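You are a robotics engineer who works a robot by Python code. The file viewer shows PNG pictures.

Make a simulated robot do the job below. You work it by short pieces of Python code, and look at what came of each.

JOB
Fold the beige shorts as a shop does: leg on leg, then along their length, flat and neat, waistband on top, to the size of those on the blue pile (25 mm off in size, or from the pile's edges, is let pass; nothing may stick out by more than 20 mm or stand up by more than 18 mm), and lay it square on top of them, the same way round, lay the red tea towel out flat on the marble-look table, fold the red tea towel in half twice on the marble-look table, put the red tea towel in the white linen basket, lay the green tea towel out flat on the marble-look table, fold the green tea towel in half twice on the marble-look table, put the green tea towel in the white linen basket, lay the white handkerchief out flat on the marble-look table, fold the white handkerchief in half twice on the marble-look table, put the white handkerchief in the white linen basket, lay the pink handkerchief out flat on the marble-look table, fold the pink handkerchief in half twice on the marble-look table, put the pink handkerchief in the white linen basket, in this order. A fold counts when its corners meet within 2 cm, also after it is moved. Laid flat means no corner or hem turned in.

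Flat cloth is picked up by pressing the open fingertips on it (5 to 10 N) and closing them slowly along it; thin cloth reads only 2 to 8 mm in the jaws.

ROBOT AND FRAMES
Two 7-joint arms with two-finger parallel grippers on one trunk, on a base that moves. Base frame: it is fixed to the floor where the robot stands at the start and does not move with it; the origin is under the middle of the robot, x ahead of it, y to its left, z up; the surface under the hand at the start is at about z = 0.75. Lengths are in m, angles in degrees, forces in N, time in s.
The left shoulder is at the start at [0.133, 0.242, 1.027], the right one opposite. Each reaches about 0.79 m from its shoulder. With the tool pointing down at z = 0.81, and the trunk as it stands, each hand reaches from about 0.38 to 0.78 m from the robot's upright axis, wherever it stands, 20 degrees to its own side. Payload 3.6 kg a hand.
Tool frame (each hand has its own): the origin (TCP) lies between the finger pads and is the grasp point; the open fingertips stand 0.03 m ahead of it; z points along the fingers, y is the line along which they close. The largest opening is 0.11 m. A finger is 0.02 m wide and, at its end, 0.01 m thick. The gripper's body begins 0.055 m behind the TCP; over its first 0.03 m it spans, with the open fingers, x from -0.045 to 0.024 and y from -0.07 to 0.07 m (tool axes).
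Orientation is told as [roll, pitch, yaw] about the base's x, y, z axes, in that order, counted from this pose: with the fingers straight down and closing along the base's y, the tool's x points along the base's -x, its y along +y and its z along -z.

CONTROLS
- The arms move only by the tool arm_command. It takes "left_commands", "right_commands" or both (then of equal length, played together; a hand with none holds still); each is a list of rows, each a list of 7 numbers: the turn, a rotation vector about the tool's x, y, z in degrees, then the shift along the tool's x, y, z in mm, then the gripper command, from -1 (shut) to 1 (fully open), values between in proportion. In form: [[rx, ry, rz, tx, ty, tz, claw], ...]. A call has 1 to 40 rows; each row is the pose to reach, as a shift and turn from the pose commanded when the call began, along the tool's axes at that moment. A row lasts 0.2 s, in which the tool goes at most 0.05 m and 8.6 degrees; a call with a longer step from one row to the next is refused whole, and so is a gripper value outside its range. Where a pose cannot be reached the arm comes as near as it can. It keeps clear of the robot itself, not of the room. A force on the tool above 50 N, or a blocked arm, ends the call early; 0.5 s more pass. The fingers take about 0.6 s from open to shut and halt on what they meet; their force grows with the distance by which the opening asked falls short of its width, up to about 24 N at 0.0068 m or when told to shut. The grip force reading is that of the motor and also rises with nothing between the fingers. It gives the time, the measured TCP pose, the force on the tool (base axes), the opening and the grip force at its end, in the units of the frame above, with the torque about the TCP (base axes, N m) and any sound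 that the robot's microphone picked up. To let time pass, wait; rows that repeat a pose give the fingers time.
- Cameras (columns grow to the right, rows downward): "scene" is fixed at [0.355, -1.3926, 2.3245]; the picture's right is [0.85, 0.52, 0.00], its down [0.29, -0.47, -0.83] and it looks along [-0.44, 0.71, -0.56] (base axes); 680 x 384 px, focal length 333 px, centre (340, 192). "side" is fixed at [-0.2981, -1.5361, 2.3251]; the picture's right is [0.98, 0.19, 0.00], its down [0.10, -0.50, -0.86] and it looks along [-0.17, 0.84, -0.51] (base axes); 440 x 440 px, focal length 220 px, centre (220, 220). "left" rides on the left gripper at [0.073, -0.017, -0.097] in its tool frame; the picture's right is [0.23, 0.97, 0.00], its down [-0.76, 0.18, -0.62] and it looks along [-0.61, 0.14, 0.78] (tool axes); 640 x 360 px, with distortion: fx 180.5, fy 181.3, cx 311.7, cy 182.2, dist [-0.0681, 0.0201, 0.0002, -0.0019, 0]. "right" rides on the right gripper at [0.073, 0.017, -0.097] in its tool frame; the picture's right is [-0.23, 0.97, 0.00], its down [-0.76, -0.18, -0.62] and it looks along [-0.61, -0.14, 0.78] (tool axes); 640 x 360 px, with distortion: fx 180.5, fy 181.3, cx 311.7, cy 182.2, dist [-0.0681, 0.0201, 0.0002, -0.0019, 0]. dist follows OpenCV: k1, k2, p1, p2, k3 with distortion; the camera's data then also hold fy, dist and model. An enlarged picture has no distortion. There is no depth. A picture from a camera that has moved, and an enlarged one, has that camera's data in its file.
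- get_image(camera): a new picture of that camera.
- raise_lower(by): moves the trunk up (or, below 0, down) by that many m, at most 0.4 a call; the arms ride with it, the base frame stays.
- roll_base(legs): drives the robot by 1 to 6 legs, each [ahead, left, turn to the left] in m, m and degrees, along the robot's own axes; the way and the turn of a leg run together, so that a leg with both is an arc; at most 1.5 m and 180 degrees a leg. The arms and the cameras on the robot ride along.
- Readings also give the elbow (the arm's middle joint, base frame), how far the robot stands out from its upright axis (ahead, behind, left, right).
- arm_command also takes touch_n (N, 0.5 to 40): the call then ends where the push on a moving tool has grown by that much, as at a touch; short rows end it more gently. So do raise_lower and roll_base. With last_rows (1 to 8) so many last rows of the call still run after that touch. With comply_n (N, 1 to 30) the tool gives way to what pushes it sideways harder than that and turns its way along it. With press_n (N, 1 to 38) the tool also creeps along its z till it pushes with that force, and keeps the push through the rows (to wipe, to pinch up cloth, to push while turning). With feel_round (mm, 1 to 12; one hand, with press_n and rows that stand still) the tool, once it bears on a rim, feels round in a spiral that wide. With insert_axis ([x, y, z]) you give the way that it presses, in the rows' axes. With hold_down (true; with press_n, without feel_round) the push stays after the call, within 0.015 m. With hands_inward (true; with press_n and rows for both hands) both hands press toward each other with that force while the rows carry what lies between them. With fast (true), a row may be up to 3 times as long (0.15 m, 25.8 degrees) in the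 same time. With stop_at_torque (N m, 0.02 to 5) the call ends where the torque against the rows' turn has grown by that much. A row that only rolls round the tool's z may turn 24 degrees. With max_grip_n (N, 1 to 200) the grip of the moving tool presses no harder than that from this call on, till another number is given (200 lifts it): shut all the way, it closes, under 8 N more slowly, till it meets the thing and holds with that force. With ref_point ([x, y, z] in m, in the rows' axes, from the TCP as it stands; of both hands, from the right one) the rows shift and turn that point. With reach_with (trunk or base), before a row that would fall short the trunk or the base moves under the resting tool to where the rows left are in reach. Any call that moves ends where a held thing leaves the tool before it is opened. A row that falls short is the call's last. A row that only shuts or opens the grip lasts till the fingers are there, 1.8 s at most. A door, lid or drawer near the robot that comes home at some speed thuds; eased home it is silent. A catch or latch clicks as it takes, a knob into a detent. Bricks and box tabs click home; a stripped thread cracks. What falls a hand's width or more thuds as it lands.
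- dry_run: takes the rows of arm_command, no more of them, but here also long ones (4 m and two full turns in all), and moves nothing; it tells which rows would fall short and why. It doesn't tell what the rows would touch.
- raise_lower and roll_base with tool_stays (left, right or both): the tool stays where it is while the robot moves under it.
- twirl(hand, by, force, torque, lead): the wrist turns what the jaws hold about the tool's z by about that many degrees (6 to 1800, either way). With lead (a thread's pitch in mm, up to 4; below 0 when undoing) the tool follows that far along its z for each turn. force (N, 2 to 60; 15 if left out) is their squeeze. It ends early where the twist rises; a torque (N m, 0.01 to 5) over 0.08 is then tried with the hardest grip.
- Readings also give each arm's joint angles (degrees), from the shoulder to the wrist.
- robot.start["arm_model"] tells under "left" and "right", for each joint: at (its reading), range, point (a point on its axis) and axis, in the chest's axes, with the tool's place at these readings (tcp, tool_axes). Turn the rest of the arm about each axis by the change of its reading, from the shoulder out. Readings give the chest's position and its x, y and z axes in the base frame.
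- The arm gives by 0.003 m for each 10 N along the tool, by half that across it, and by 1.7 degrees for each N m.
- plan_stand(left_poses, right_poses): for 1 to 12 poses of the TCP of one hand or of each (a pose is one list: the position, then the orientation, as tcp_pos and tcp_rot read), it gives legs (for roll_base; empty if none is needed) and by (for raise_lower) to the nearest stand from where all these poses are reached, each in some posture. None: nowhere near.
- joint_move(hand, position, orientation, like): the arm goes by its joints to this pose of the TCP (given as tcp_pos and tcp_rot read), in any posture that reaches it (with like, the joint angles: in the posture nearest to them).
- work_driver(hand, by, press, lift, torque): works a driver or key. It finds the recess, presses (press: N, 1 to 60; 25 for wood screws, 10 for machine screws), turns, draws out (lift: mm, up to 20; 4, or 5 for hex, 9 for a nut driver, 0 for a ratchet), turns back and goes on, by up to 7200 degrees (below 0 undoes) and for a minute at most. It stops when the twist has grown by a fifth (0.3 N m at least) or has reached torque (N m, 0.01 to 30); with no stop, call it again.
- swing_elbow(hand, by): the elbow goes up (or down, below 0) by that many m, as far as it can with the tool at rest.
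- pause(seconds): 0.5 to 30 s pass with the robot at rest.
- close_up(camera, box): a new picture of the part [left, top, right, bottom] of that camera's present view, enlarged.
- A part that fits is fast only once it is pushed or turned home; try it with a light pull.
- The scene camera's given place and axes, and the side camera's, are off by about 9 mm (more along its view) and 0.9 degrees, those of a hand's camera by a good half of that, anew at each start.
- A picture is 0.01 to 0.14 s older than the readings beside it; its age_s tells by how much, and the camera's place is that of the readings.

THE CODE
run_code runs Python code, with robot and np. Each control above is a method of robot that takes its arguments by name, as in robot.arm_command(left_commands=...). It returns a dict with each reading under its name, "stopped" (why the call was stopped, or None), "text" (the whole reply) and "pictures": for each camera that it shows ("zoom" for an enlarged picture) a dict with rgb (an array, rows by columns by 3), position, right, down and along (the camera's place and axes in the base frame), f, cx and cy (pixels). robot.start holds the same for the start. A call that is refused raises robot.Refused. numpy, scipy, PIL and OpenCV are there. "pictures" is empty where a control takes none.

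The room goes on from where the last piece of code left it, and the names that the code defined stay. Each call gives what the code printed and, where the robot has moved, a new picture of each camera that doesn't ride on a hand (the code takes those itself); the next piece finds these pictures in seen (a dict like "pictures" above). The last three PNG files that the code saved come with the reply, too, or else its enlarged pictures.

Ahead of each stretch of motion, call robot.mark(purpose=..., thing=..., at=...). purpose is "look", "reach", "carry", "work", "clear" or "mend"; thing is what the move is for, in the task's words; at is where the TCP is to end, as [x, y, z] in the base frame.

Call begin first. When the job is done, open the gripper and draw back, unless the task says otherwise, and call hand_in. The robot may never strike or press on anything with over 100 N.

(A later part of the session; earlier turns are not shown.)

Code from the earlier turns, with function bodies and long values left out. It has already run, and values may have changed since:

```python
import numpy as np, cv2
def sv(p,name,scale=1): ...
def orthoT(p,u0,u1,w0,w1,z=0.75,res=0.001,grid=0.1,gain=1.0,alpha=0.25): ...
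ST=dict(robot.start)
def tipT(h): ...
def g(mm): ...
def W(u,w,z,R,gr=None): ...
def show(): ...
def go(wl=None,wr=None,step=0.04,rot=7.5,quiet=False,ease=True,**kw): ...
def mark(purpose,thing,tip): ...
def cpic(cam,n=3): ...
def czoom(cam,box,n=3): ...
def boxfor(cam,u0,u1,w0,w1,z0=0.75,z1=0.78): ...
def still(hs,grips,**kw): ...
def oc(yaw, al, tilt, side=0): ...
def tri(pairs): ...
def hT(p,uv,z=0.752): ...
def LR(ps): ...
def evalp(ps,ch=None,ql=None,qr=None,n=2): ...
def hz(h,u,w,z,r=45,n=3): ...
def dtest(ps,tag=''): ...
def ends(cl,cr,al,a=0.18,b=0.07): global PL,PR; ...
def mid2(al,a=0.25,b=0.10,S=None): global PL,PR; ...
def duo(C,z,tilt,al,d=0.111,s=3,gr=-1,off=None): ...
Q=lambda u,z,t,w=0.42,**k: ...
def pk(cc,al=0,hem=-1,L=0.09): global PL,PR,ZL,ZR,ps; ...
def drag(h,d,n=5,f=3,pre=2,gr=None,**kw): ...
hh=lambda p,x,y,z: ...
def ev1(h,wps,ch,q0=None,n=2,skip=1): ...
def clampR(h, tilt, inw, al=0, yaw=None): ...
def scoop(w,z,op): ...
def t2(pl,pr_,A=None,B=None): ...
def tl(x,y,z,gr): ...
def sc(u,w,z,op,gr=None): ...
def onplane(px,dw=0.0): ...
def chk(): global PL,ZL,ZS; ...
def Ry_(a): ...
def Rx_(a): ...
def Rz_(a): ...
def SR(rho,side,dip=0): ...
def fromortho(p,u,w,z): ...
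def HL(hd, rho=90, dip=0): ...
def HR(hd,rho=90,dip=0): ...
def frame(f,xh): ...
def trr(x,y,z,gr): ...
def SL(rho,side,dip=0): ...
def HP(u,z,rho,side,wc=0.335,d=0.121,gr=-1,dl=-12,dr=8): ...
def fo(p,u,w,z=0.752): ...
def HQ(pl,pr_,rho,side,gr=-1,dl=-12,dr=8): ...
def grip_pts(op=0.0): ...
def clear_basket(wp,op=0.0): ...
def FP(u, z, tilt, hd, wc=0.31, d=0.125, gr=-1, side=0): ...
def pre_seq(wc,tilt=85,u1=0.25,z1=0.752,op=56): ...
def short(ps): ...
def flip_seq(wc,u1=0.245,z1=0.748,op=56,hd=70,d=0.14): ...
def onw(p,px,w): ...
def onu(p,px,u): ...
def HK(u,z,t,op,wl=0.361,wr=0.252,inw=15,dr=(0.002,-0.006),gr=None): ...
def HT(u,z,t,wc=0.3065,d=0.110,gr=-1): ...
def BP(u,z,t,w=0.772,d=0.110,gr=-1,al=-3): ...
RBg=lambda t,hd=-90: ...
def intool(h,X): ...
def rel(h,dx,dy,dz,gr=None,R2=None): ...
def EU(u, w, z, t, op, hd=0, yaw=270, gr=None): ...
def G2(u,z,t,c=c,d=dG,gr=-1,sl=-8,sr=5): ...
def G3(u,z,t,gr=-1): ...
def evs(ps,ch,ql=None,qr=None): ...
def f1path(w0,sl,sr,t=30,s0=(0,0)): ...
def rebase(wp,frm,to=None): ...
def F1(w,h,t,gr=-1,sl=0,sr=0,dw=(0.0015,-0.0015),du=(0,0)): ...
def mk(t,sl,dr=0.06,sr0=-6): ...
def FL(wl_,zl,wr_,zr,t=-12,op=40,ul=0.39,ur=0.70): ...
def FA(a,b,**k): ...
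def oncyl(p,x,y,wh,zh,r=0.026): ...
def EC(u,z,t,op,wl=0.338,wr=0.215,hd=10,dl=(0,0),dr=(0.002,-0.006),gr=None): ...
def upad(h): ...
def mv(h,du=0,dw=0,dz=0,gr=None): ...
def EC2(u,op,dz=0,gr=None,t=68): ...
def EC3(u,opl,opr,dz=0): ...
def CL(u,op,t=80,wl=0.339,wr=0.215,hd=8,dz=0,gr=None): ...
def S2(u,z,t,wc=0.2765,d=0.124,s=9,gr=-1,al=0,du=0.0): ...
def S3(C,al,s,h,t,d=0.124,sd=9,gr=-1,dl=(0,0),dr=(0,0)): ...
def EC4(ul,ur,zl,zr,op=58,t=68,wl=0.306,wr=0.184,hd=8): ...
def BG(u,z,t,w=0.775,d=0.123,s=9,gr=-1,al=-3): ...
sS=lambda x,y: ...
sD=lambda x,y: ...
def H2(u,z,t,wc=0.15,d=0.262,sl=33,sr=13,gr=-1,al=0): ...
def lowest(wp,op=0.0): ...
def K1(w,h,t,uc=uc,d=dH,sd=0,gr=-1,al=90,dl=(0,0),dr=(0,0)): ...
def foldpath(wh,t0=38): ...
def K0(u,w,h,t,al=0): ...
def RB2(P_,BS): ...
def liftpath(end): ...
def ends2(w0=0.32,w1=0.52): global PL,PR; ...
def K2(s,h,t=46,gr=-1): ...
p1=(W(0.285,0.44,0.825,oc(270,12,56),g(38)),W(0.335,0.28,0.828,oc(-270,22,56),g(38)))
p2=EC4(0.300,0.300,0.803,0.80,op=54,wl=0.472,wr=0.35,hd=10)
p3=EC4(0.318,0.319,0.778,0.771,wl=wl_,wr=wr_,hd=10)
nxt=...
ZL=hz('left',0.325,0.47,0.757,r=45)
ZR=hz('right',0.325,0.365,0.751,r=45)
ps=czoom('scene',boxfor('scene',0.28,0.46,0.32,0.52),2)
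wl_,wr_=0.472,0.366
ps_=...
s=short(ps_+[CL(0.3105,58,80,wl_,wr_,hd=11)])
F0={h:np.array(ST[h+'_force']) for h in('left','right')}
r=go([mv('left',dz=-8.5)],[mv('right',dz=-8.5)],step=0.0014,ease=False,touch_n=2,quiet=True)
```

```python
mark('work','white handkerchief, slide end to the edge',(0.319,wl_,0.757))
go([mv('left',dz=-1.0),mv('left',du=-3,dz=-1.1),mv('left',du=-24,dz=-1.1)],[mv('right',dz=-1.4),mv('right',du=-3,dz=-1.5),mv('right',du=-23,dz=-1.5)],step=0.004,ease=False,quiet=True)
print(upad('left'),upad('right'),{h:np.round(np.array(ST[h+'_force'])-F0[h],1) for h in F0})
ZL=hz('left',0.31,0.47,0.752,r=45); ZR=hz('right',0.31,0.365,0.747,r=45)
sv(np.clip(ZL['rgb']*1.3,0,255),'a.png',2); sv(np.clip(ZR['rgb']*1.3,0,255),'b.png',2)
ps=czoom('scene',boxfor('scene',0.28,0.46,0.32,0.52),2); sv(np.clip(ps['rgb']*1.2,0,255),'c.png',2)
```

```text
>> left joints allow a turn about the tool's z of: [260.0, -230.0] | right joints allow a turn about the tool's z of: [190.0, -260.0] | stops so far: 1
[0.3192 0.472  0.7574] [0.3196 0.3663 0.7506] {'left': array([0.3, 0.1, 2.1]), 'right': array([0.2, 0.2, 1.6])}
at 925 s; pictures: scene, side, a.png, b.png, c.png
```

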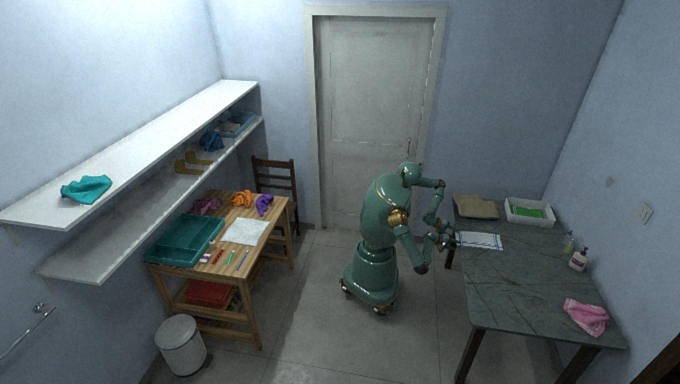

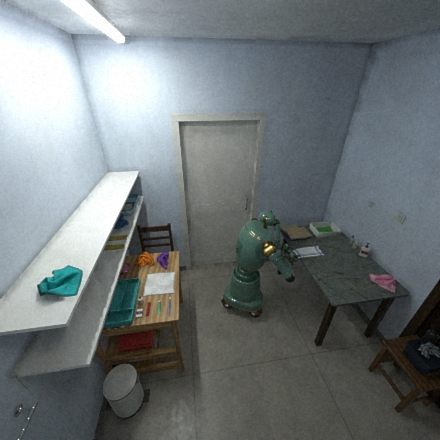

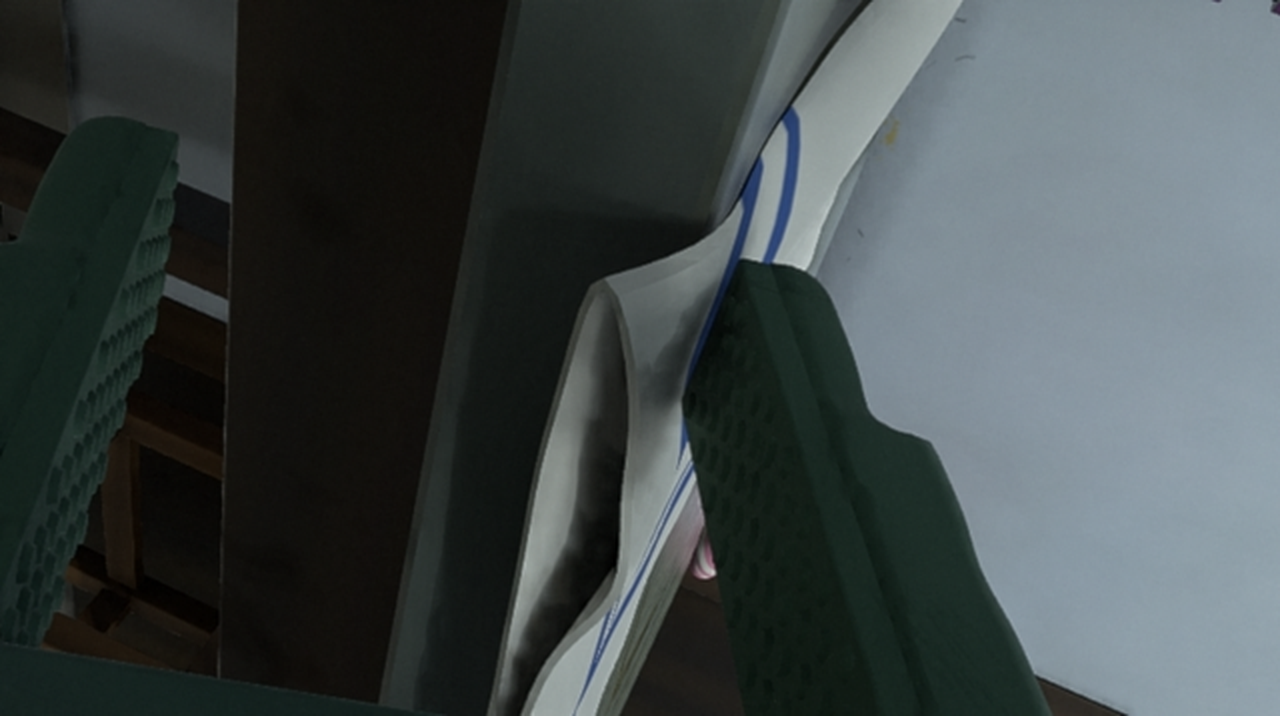

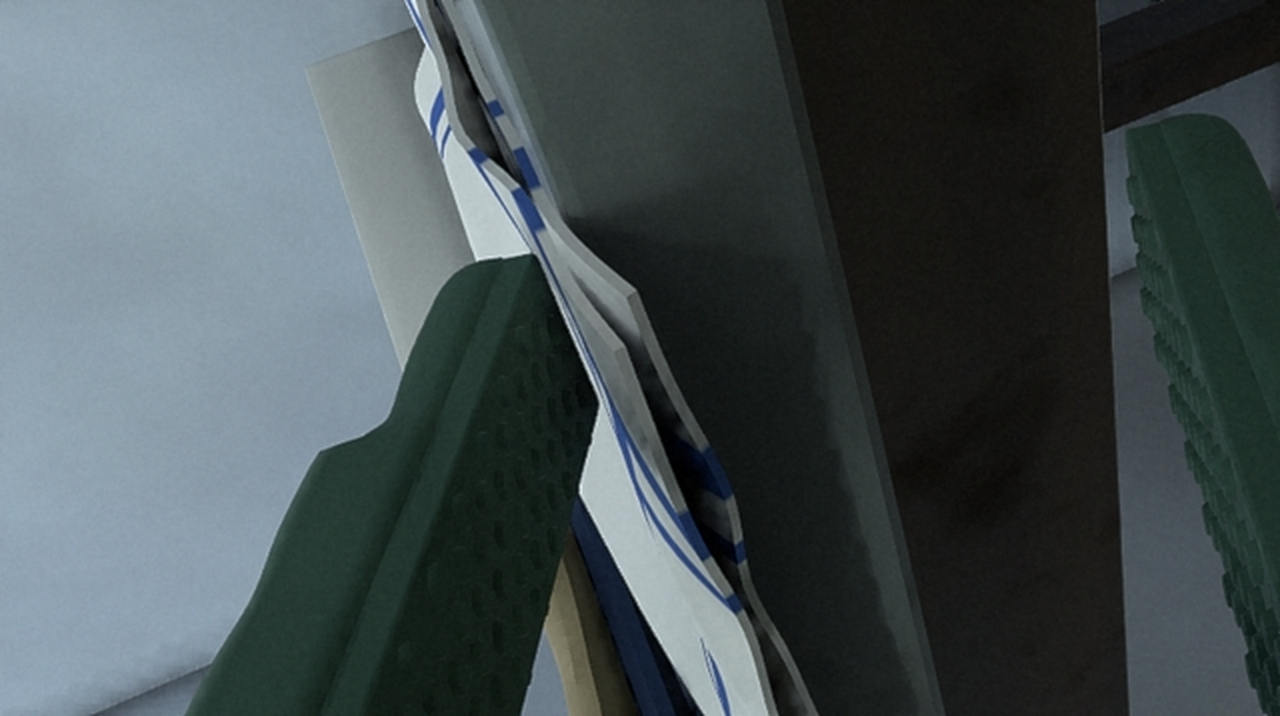

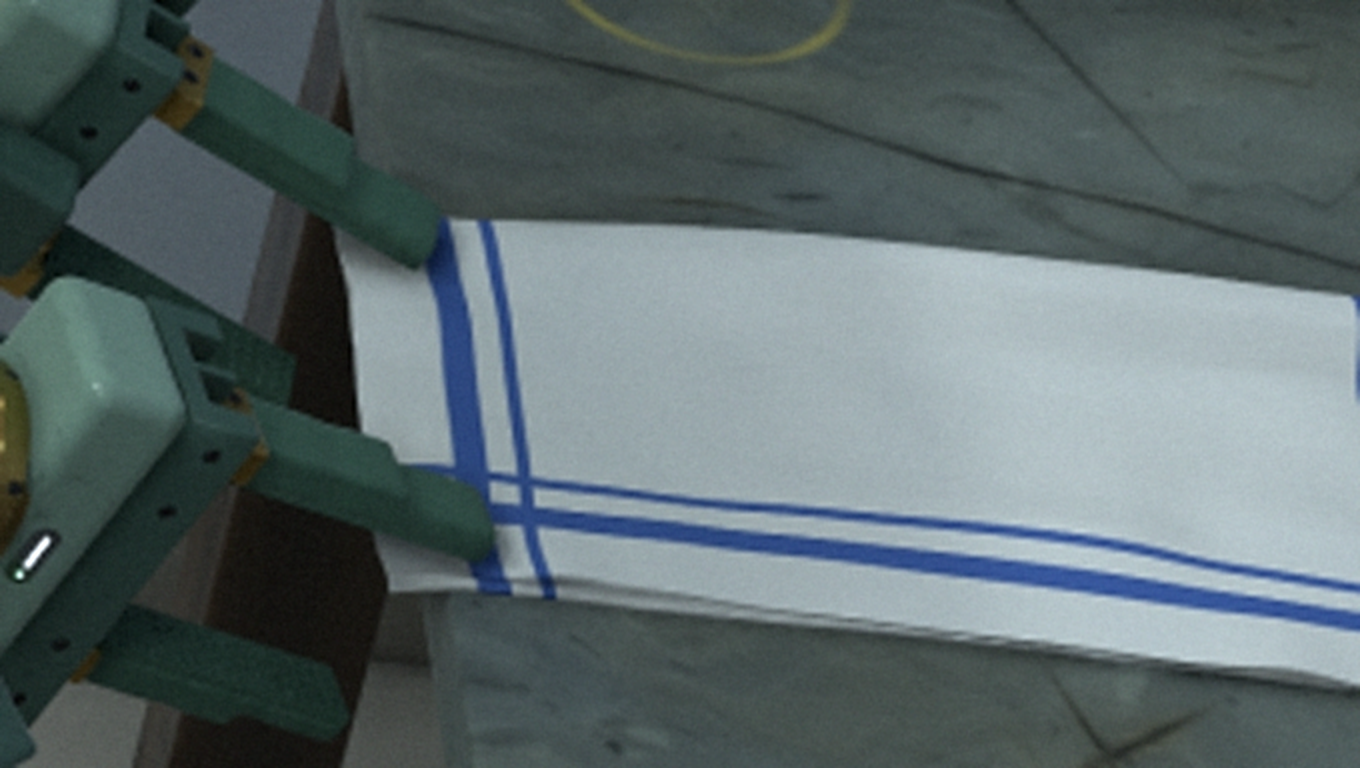

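```python
ps_=[EC4(0.318,0.319,0.764,0.757,wl=wl_,wr=wr_,hd=11),CL(0.310,58,80,wl_,wr_,hd=11,dz=-0.0005)]
s=short(ps_); print(s); assert s[1]=='--'
mark('reach','white handkerchief near end',(0.310,wl_,0.757))
go(*LR(ps_),step=0.015,rot=5,quiet=True)
print({h:np.round(np.array(ST[h+'_force'])-F0[h],1) for h in F0},tipT('left'),tipT('right'))
ZL=hz('left',0.31,0.47,0.756,r=55,n=1); ZR=hz('right',0.31,0.365,0.75,r=55,n=1)
sv(np.clip(np.vstack([ZL['rgb'],ZR['rgb']])*1.3,0,255),'a.png',1.5)
```

```text
(3, '--', 'every row is in reach')
  >> left joints allow a turn about the tool's z of: [270.0, -230.0] | right joints allow a turn about the tool's z of: [220.0, -270.0] | stops so far: 1
{'left': array([ 0.3,  0. , -0.5]), 'right': array([ 0.1, -0.4, -0.1])} [0.30999269 0.47218733 0.75613903] [0.3120547  0.36609422 0.74828443]
at 927 s; pictures: scene, side, a.png
```

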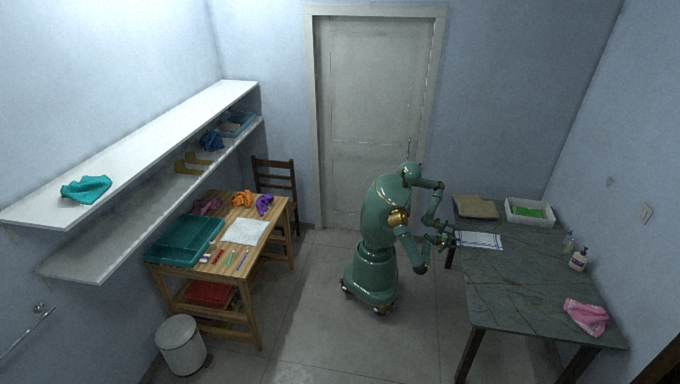

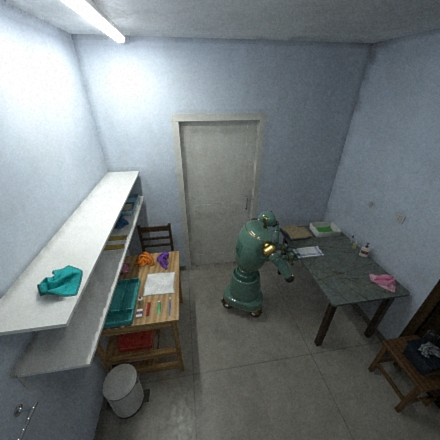

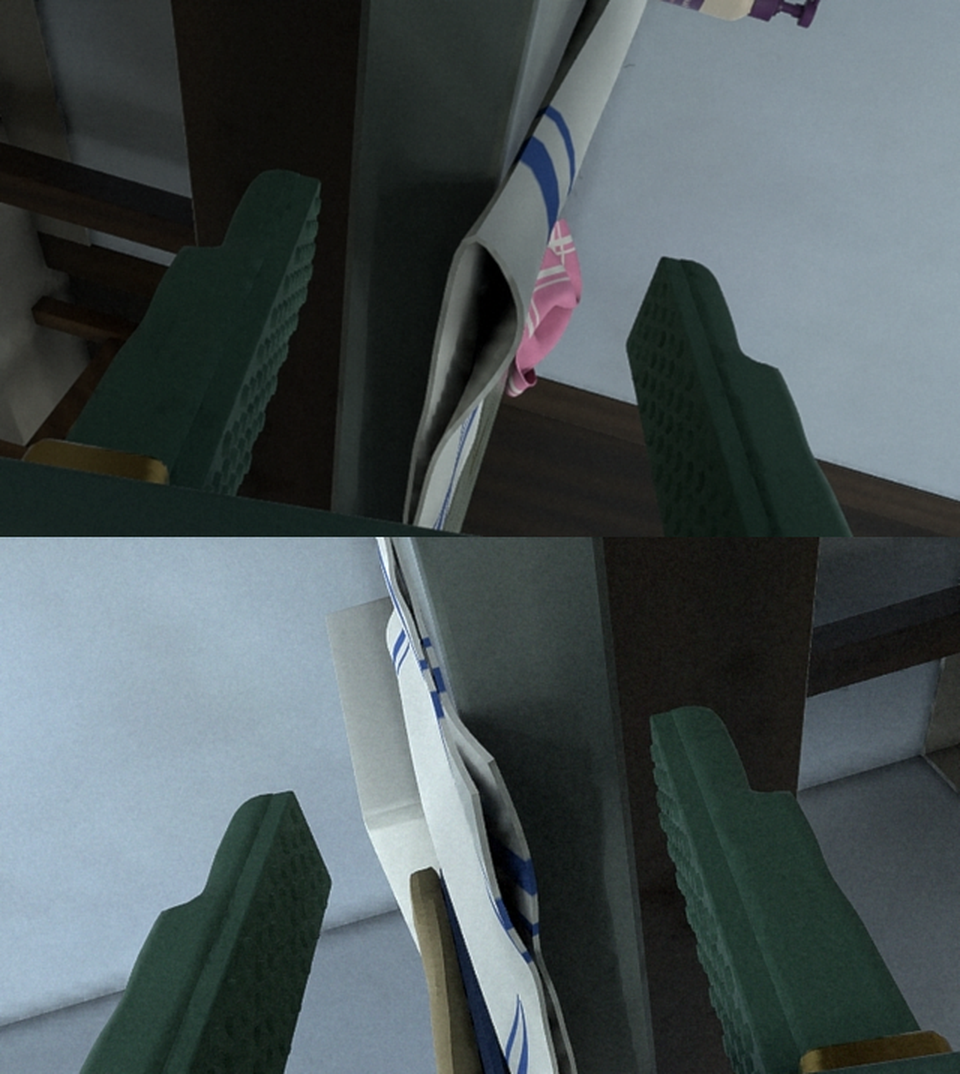

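```python
still(['left','right'],[g(42),g(30),g(21),g(14),-1]); show()
ZL=hz('left',0.31,0.47,0.756,r=45,n=1); ZR=hz('right',0.31,0.365,0.75,r=45,n=1)
sv(np.clip(np.vstack([ZL['rgb'],ZR['rgb']])*1.4,0,255),'a.png',1.5)
def K3(u,h,t,wc=0.419,d=0.106,sd=11,gr=-1,dl=(0,0),dr=(0,0)):
    return (W(u-0.001+dl[0],wc+d/2+dl[1],0.756+h,oc(270,0,t,-sd),gr),W(u+0.001+dr[0],wc-d/2+dr[1],0.7495+h,oc(-270,0,t,sd),gr))
uh=0.335
PA=[K3(0.311,0.02,78),K3(0.335,0.08,68),K3(0.385,0.18,58),K3(0.385,0.27,52),K3(0.345,0.305,48),K3(0.315,0.298,48),K3(0.322,0.278,48),K3(uh+0.05,0.256,48),K3(uh+0.10,0.228,48),K3(uh+0.15,0.188,47),K3(uh+0.185,0.145,46)]
PB=[K3(uh+0.012+s,h,46) for s,h in((0.135,0.135),(0.09,0.118),(0.055,0.094),(0.028,0.063),(0.012,0.038),(0.002,0.02))]
print(short(PA+PB),evalp(PA+PB))
```

```text
>> left_mean force: [1.32, 0.62, -3.05] | right_mean force: [-0.21, -0.69, -0.97] | left joints allow a turn about the tool's z of: [270.0, -230.0] | right joints allow a turn about the tool's z of: [220.0, -270.0] | stops so far: 1
left tip [0.31   0.4714 0.7561] rot [79.8, 0.2, -81.4] F [1.0, 0.5, -3.0] w 0.0027 gf 23.8 elb [0.164 0.755 0.941] q [94.4, 20.1, -126.6, 119.1, 16.8, -115.1, 66.3]
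right tip [0.312  0.3658 0.7492] rot [-79.6, 0.1, 120.9] F [-0.7, -1.1, 1.0] w 0.0027 gf 24.1 elb [0.051 0.04  0.804] q [53.0, 32.7, -82.2, 119.8, -14.5, -87.4, 20.7]
t 929.3 base [-0.249  0.42 ] 1.4 chest [-0.136  0.423  1.036] stopped None
(23, '--', 'every row is in reach')  l e0.000/0 marg [25, 41, 22, 16, 62, 49, 106] minelbz 0.95 r e0.000/0 marg [62, 38, 66, 15, 56, 29, 135] minelbz 0.81 gap 0.144
at 929 s; pictures: scene, side, a.png
```

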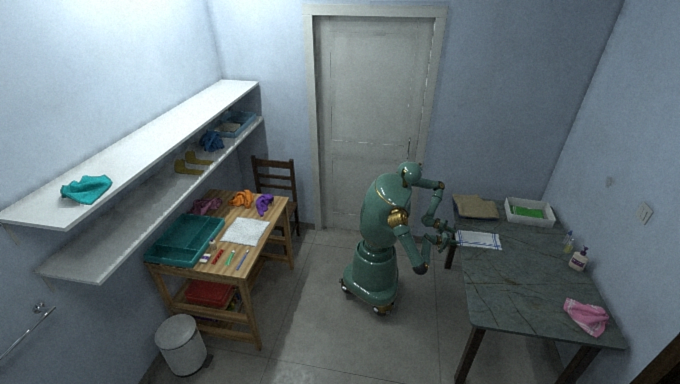

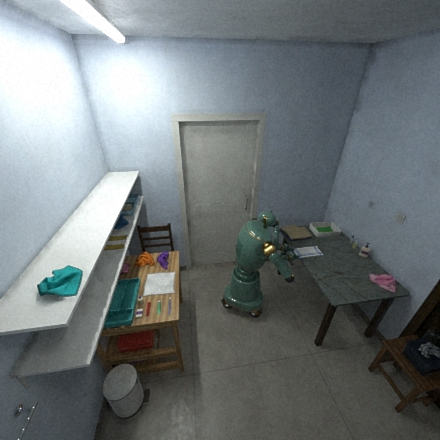

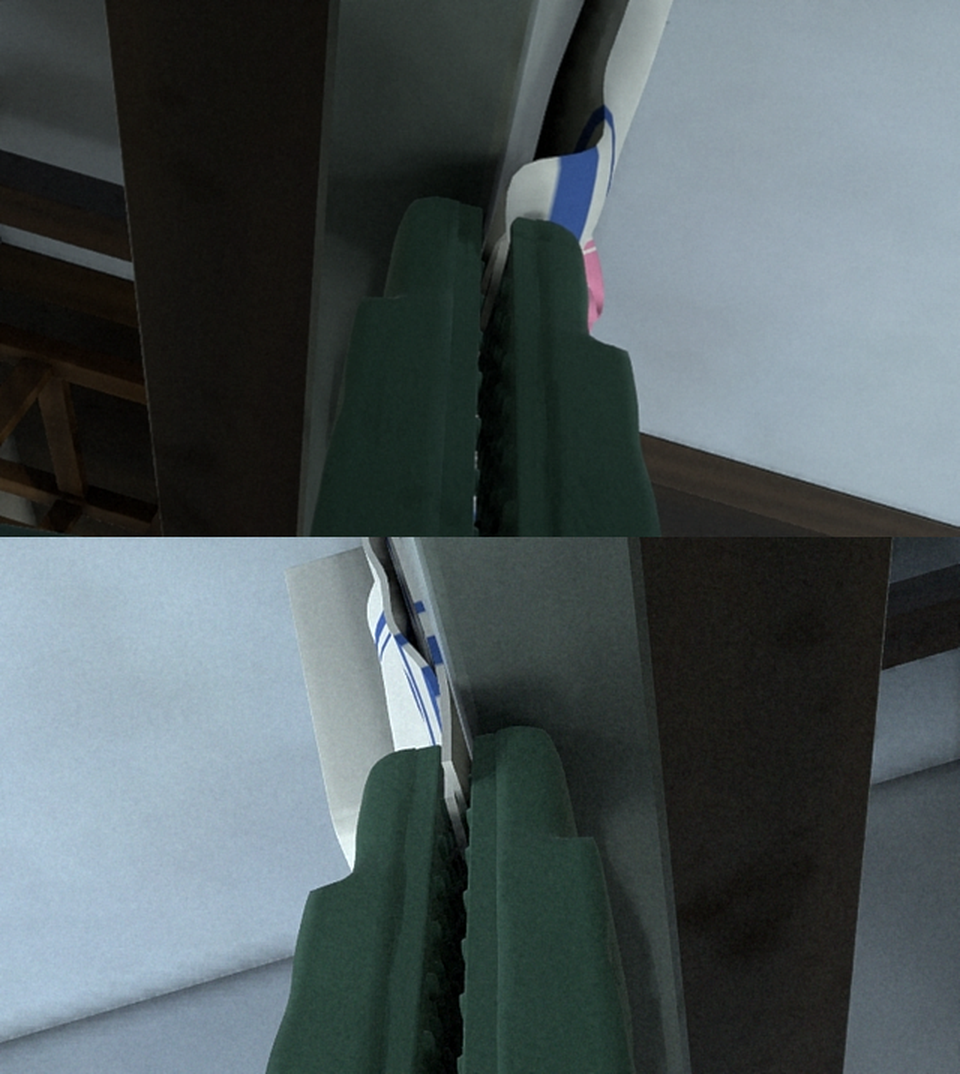

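```python
PA=[K3(0.309,0.02,78),K3(0.33,0.08,68),K3(0.37,0.18,58),K3(0.36,0.265,52),K3(0.315,0.30,48),K3(0.278,0.292,46),K3(0.275,0.262,46)]
PA2=[K3(0.33,0.252,47),K3(0.385,0.237,48),K3(0.43,0.215,48),K3(0.475,0.184,47),K3(0.51,0.146,46)]
s=short(PA+PA2); print(s); assert s[1]=='--'
mark('work','white handkerchief, second fold',(0.51,0.472,0.902))
go(*LR(PA),step=0.028,rot=6)
ps=czoom('scene',boxfor('scene',0.22,0.40,0.32,0.52,0.70,1.05),1); sv(np.clip(ps['rgb']*1.2,0,255),'b.png',2)
PL=cpic('left',1); PR=cpic('right',1); sv(np.clip(np.vstack([PL['rgb'],PR['rgb']])*1.3,0,255),'c.png',1.5)
```

```text
(18, '--', 'every row is in reach')
  >> left joints allow a turn about the tool's z of: [210.0, -140.0] | right joints allow a turn about the tool's z of: [130.0, -230.0] | stops so far: 1
left tip [0.2746 0.4729 1.0173] rot [46.5, -7.8, -77.8] F [0.3, 0.8, -1.6] w 0.0027 gf 24.0 elb [0.1   0.801 1.204] q [147.0, 30.3, -98.5, 128.2, 100.9, -86.6, 34.1]
right tip [0.2758 0.3663 1.0101] rot [-46.7, -7.4, 118.1] F [0.0, -0.1, -1.1] w 0.0027 gf 24.2 elb [0.178 0.069 1.038] q [107.1, 26.7, -59.3, 131.0, 112.7, -138.7, 48.4]
t 933.0 base [-0.249  0.42 ] 1.4 chest [-0.136  0.423  1.036] stopped None
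at 935 s; pictures: scene, side, b.png, c.png
```

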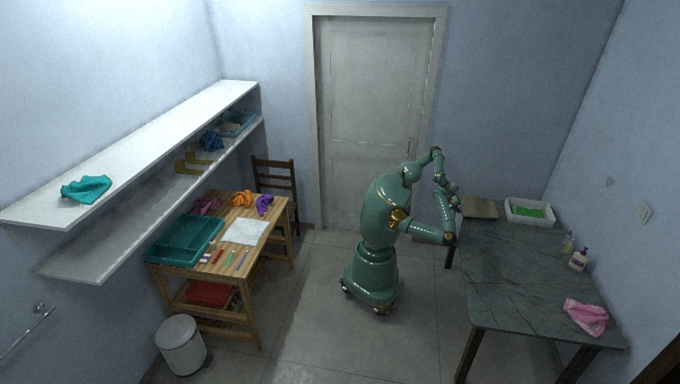

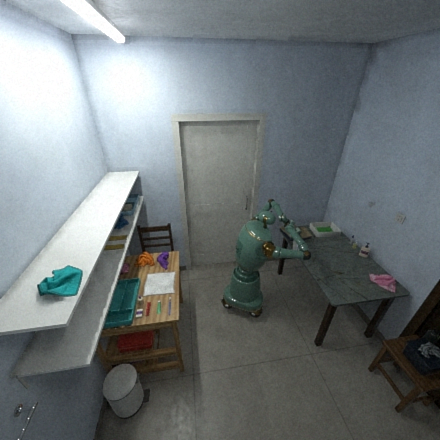

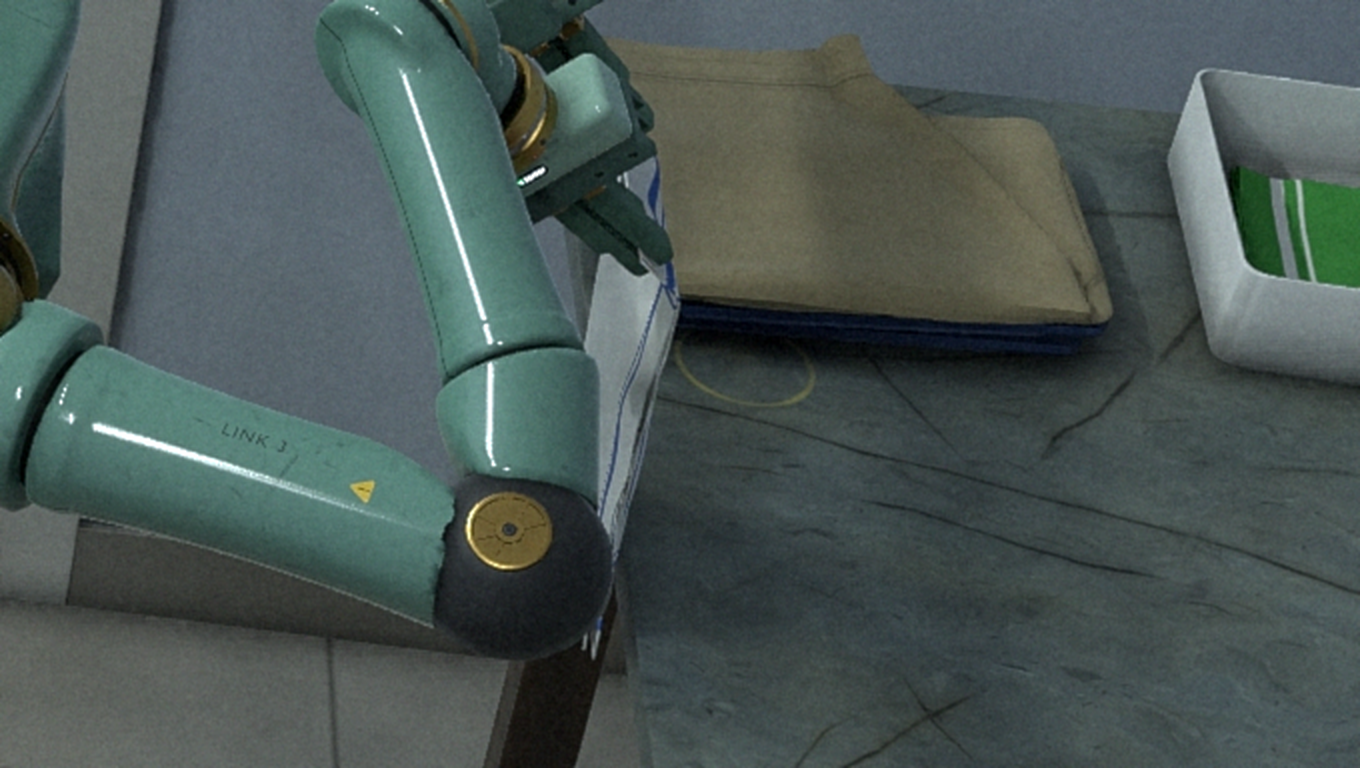

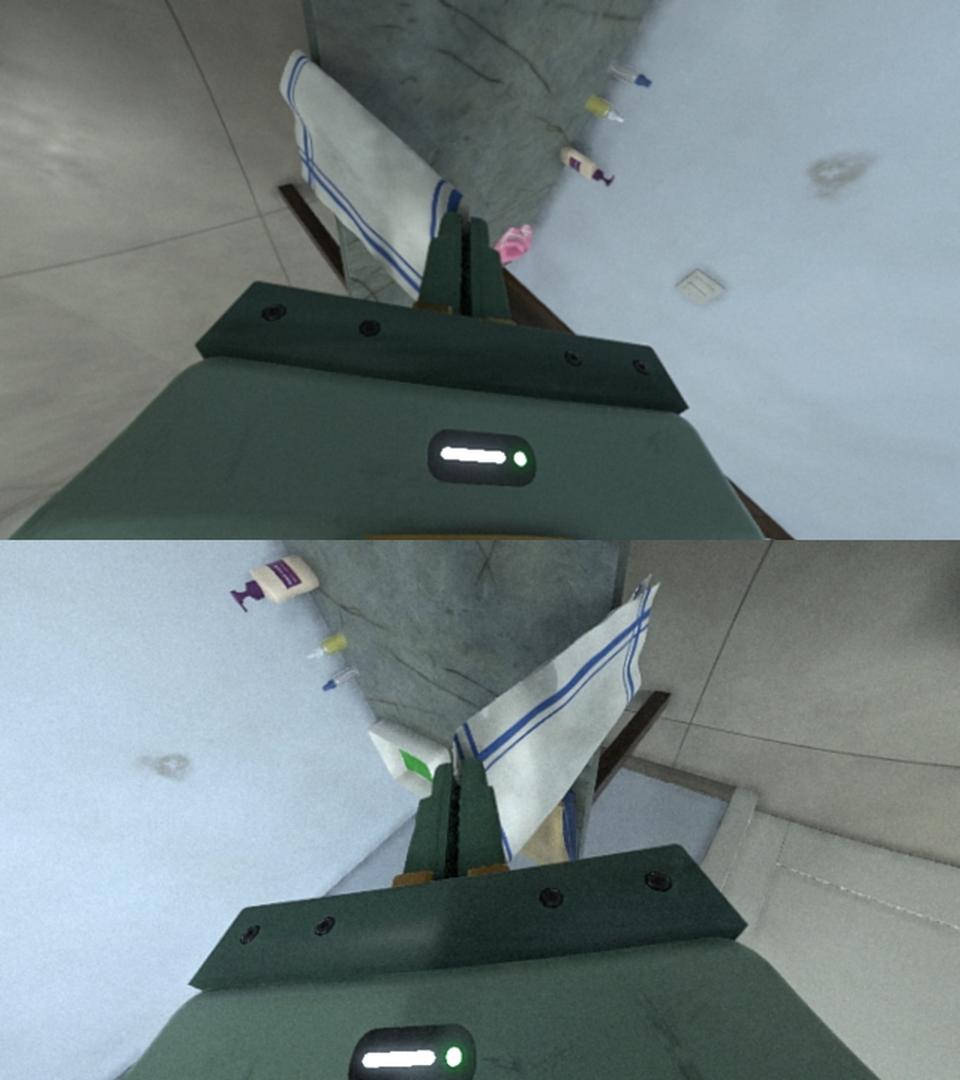

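```python
s=short(PA2); assert s[1]=='--'
go(*LR(PA2),step=0.02,rot=5)
def ends3(u0=0.29,u1=0.51,w0=0.31,w1=0.53,zl=0.758,zr=0.7515,res=0.0004):
    global PL,PR,ps
    PL=cpic('left',2); PR=cpic('right',2); ps=czoom('scene',boxfor('scene',u0,u1,w0,w1,0.75,0.8),2)
    a=orthoT(PL,u0,u1,w0,w1,z=zl,res=res,grid=0.02,gain=1.4); b=orthoT(PR,u0,u1,w0,w1,z=zr,res=res,grid=0.02,gain=1.4); c_=orthoT(ps,u0,u1,w0,w1,z=0.752,res=res,grid=0.02,gain=1.2)
    sv(np.hstack([a,b,c_]),'a.png',1.15); sv(np.clip(ps['rgb']*1.2,0,255),'b.png',2); sv(np.clip(np.vstack([PL['rgb'],PR['rgb']])*1.3,0,255),'c.png',1.5)
ends3()
```

```text
>> left joints allow a turn about the tool's z of: [170.0, -180.0] | right joints allow a turn about the tool's z of: [230.0, -160.0] | stops so far: 1
left tip [0.5086 0.4729 0.9023] rot [46.8, -7.5, -77.9] F [0.7, -0.1, -1.4] w 0.0027 gf 24.0 elb [0.177 0.744 1.077] q [118.5, 18.9, -101.4, 80.0, 78.2, -62.1, -3.7]
right tip [0.5112 0.3673 0.896 ] rot [-46.7, -7.8, 118.0] F [-0.4, 0.7, -1.5] w 0.0027 gf 24.4 elb [0.176 0.137 0.917] q [83.4, 13.0, -46.6, 82.5, 59.0, -95.7, -18.9]
t 938.4 base [-0.249  0.42 ] 1.4 chest [-0.136  0.423  1.035] stopped None
at 938 s; pictures: scene, side, a.png, b.png, c.png
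```

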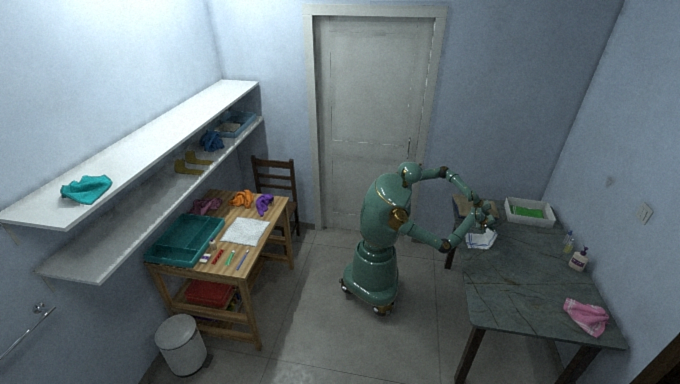

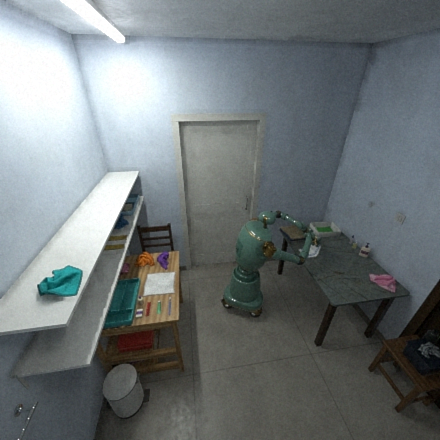

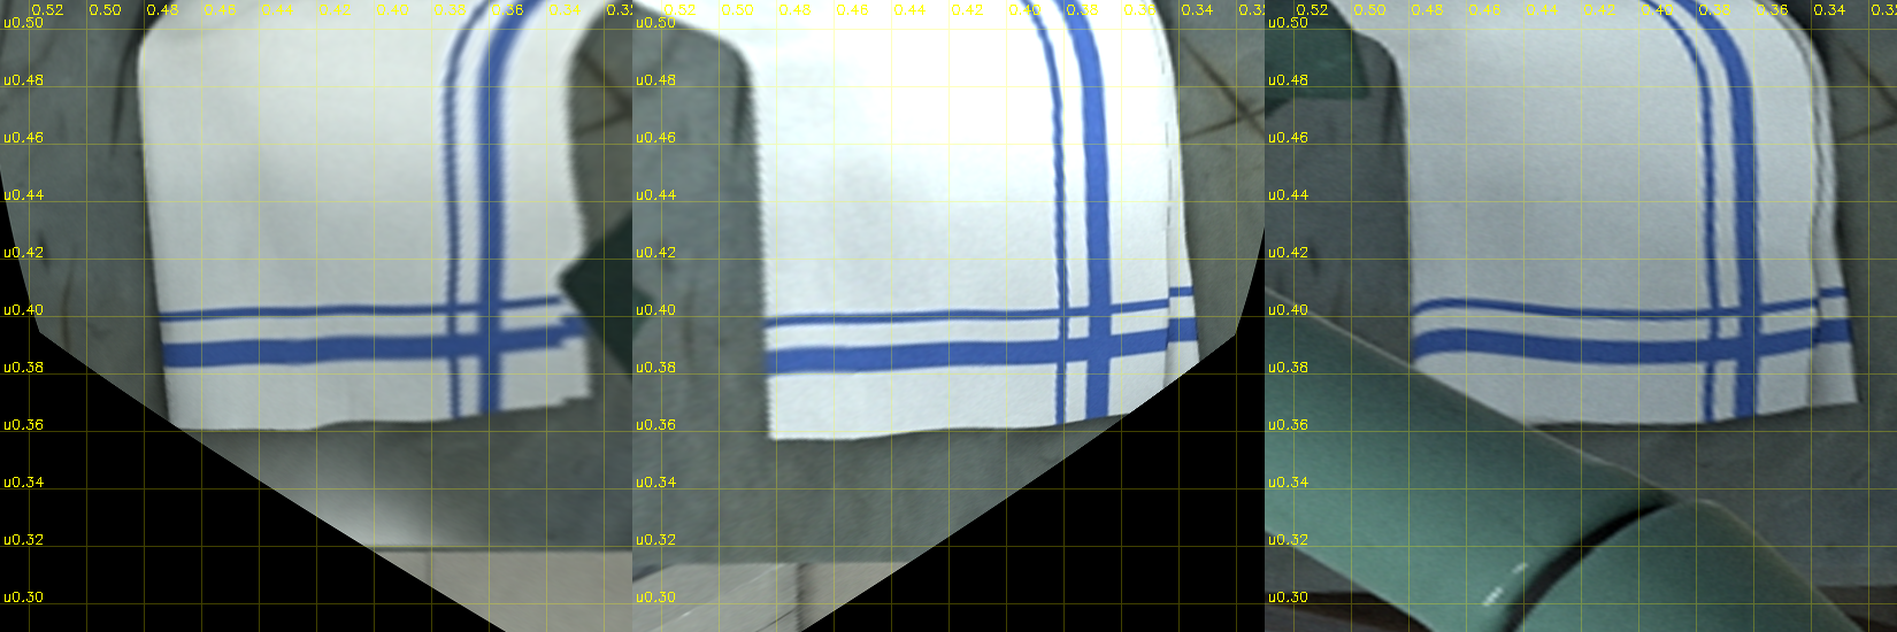

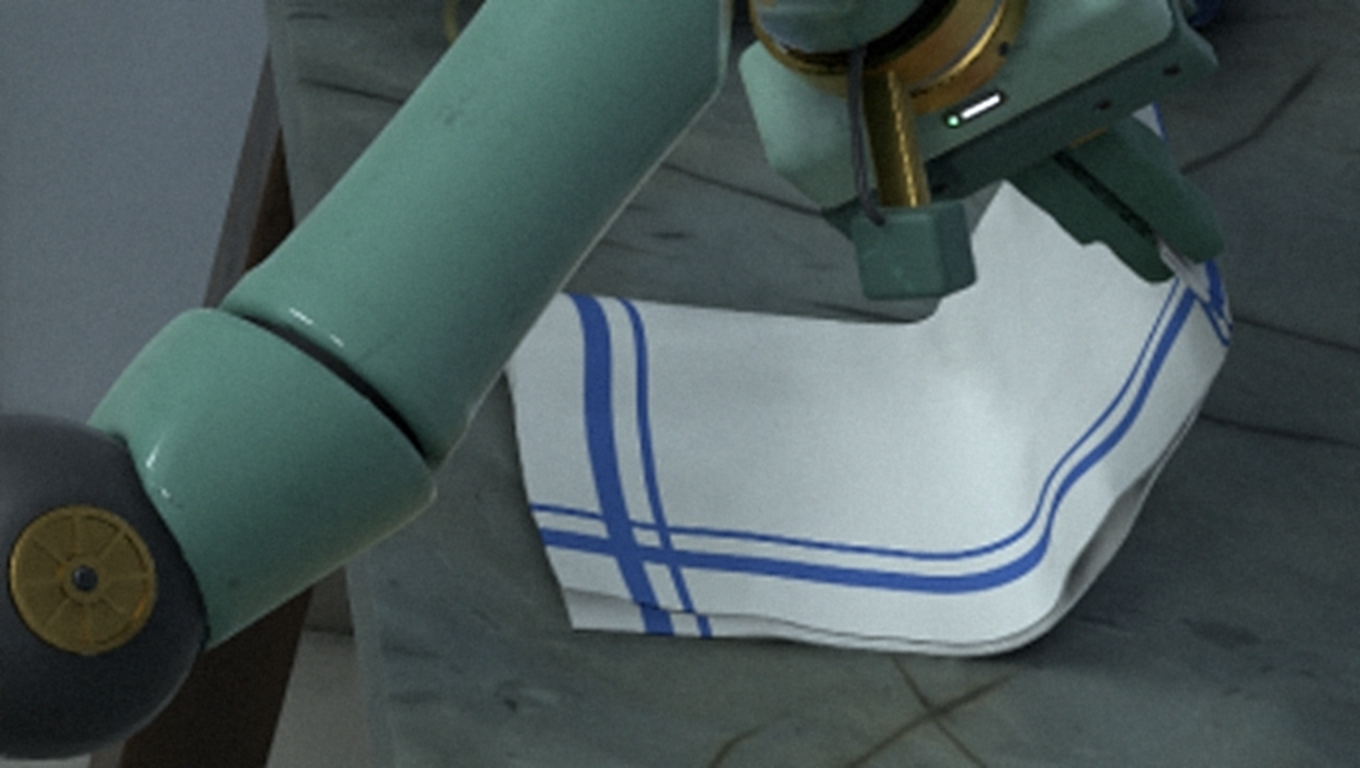

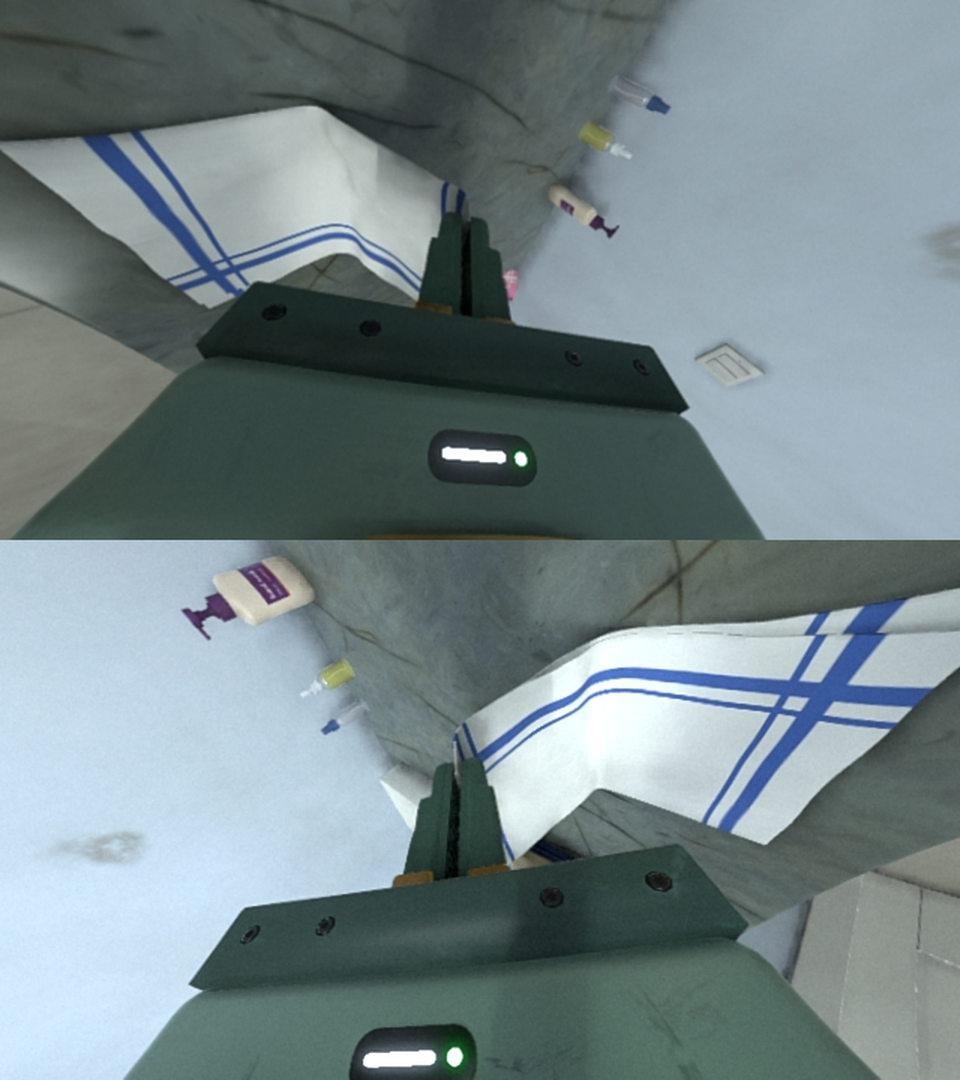

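```python
ps=czoom('scene',boxfor('scene',0.35,0.43,0.30,0.38,0.75,0.76),4); sv(np.clip(ps['rgb']*1.3,0,255),'a.png',2)
ZL=hz('left',0.375,0.345,0.758,r=28,n=3); sv(np.clip(ZL['rgb']*1.3,0,255),'b.png',2)
pd=czoom('side',boxfor('side',0.35,0.43,0.30,0.38,0.75,0.76),4); sv(np.clip(pd['rgb']*1.3,0,255),'c.png',2)
```

```text
at 938 s; pictures: a.png, b.png, c.png
```

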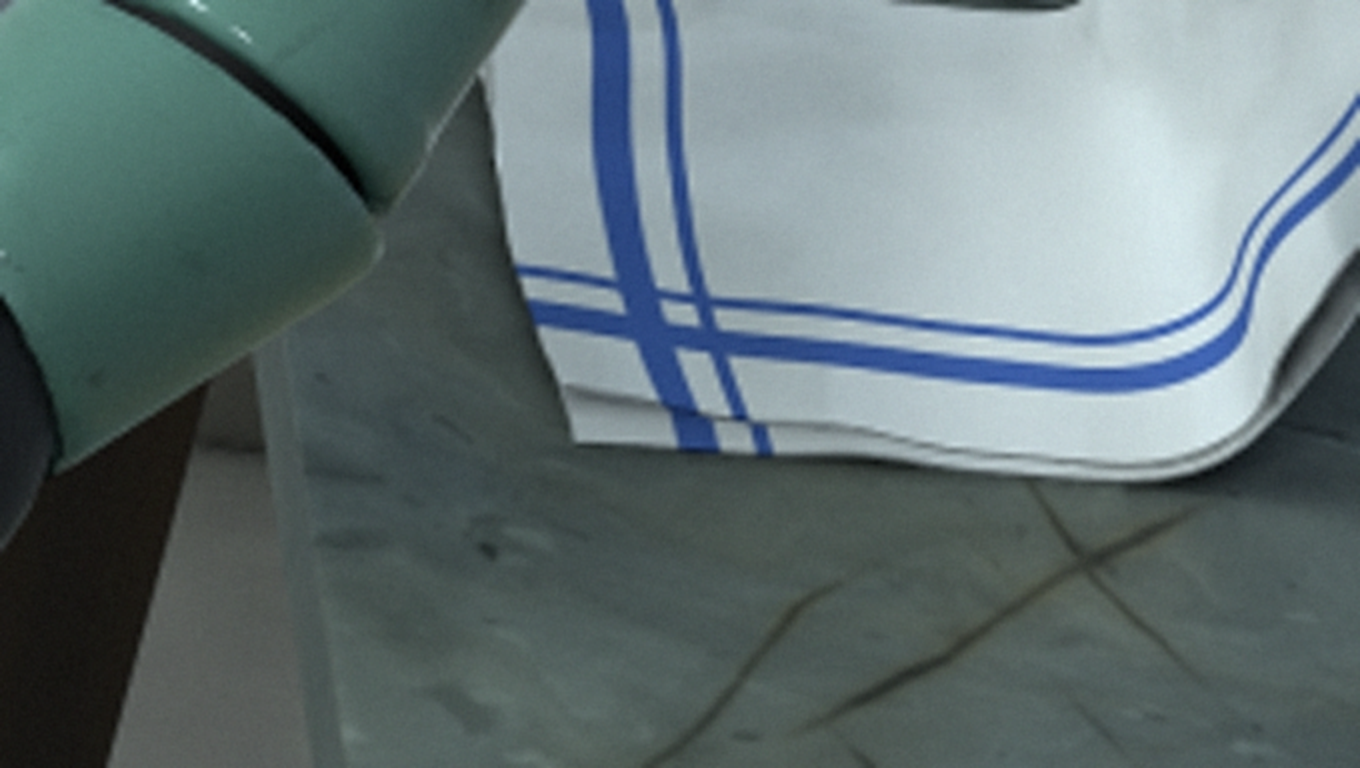

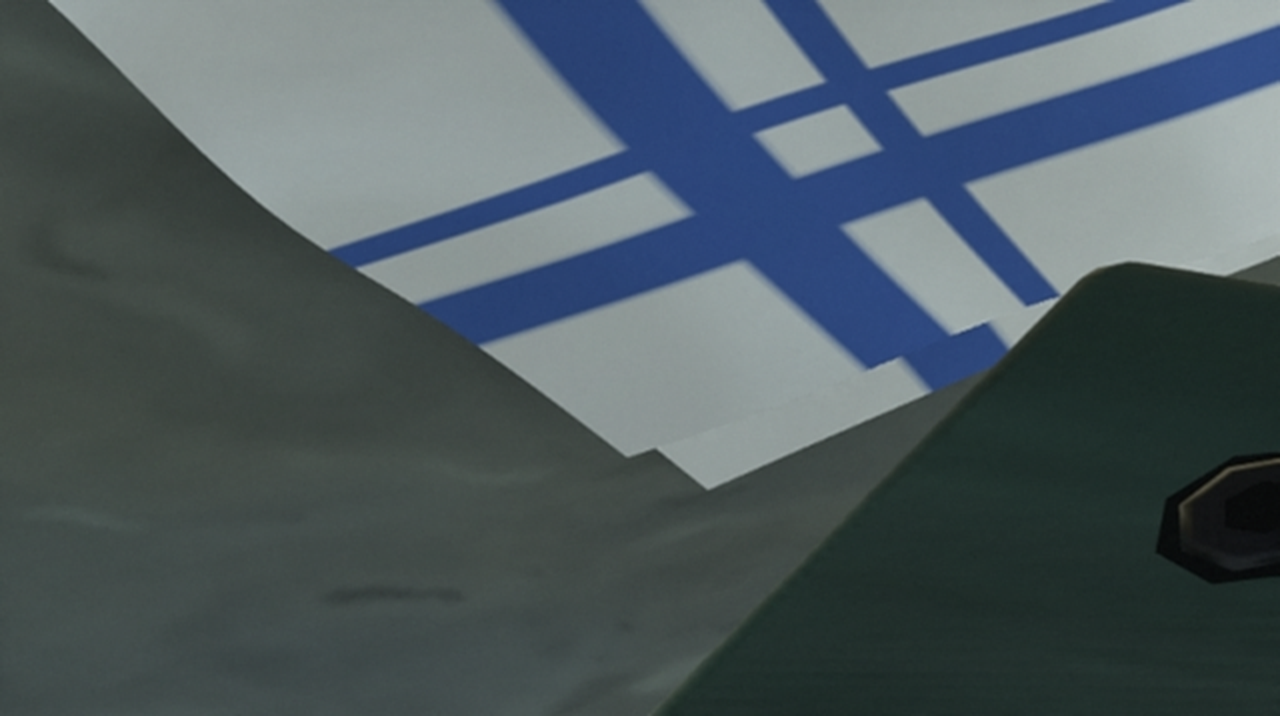

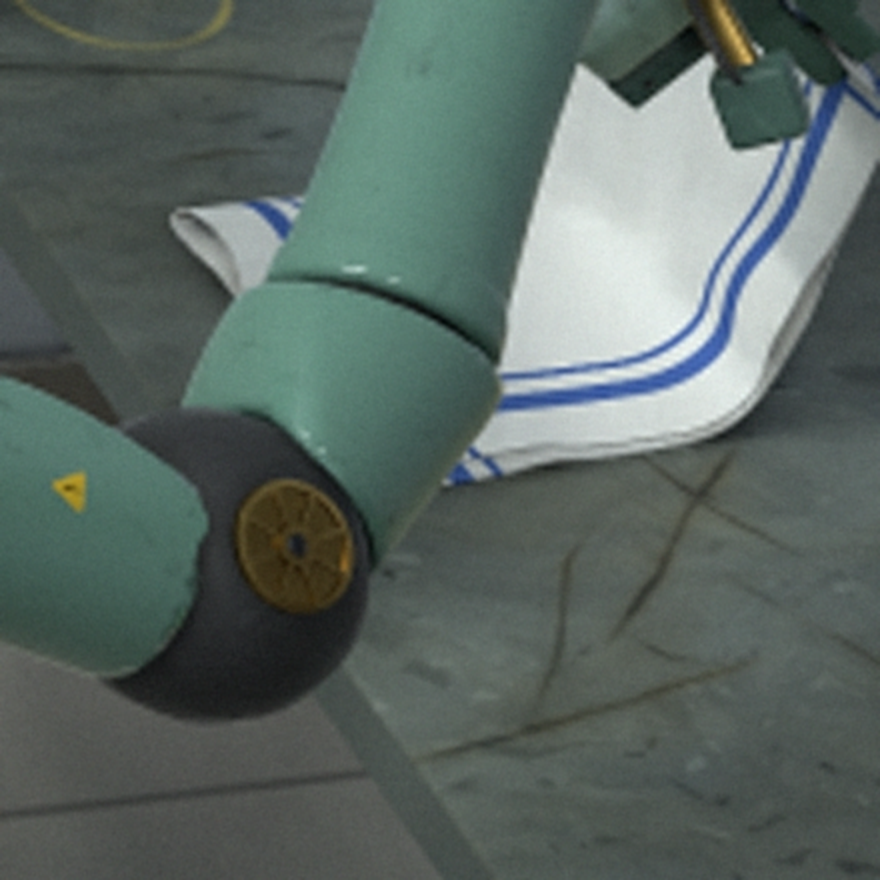

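```python
a,e1=t2((627,457),(562,385),ZL,ps); b,e2=t2((708,489),(576,441),ZL,ps); print(a,e1,b,e2,np.round((a-b)*1000,1),np.linalg.norm(a-b))
print(hT(ZL,(627,457),0.7605),hT(ZL,(708,489),0.7565))
print('fold corner',hh(PL,2,141,0.765),hh(PR,765,844-540,0.758),tri([(PL,(0/1.5,141/1.5)),(PR,(765/1.5,(844-540)/1.5))]))
```

```text
[0.3684 0.3337 0.7581] [1.1 1.1] [0.3706 0.3206 0.7548] [1.2 1.2] [-2.2 13.1  3.3] 0.013687220316777243
[0.36990177 0.33608521 0.7605    ] [0.37211389 0.32227756 0.7565    ]
fold corner [0.3653 0.4745 0.765 ] [0.3594 0.4749 0.758 ] (array([0.362 , 0.472 , 0.7604]), array([1.8, 1.8]))
at 938 s; pictures: none, as the robot has not moved
```

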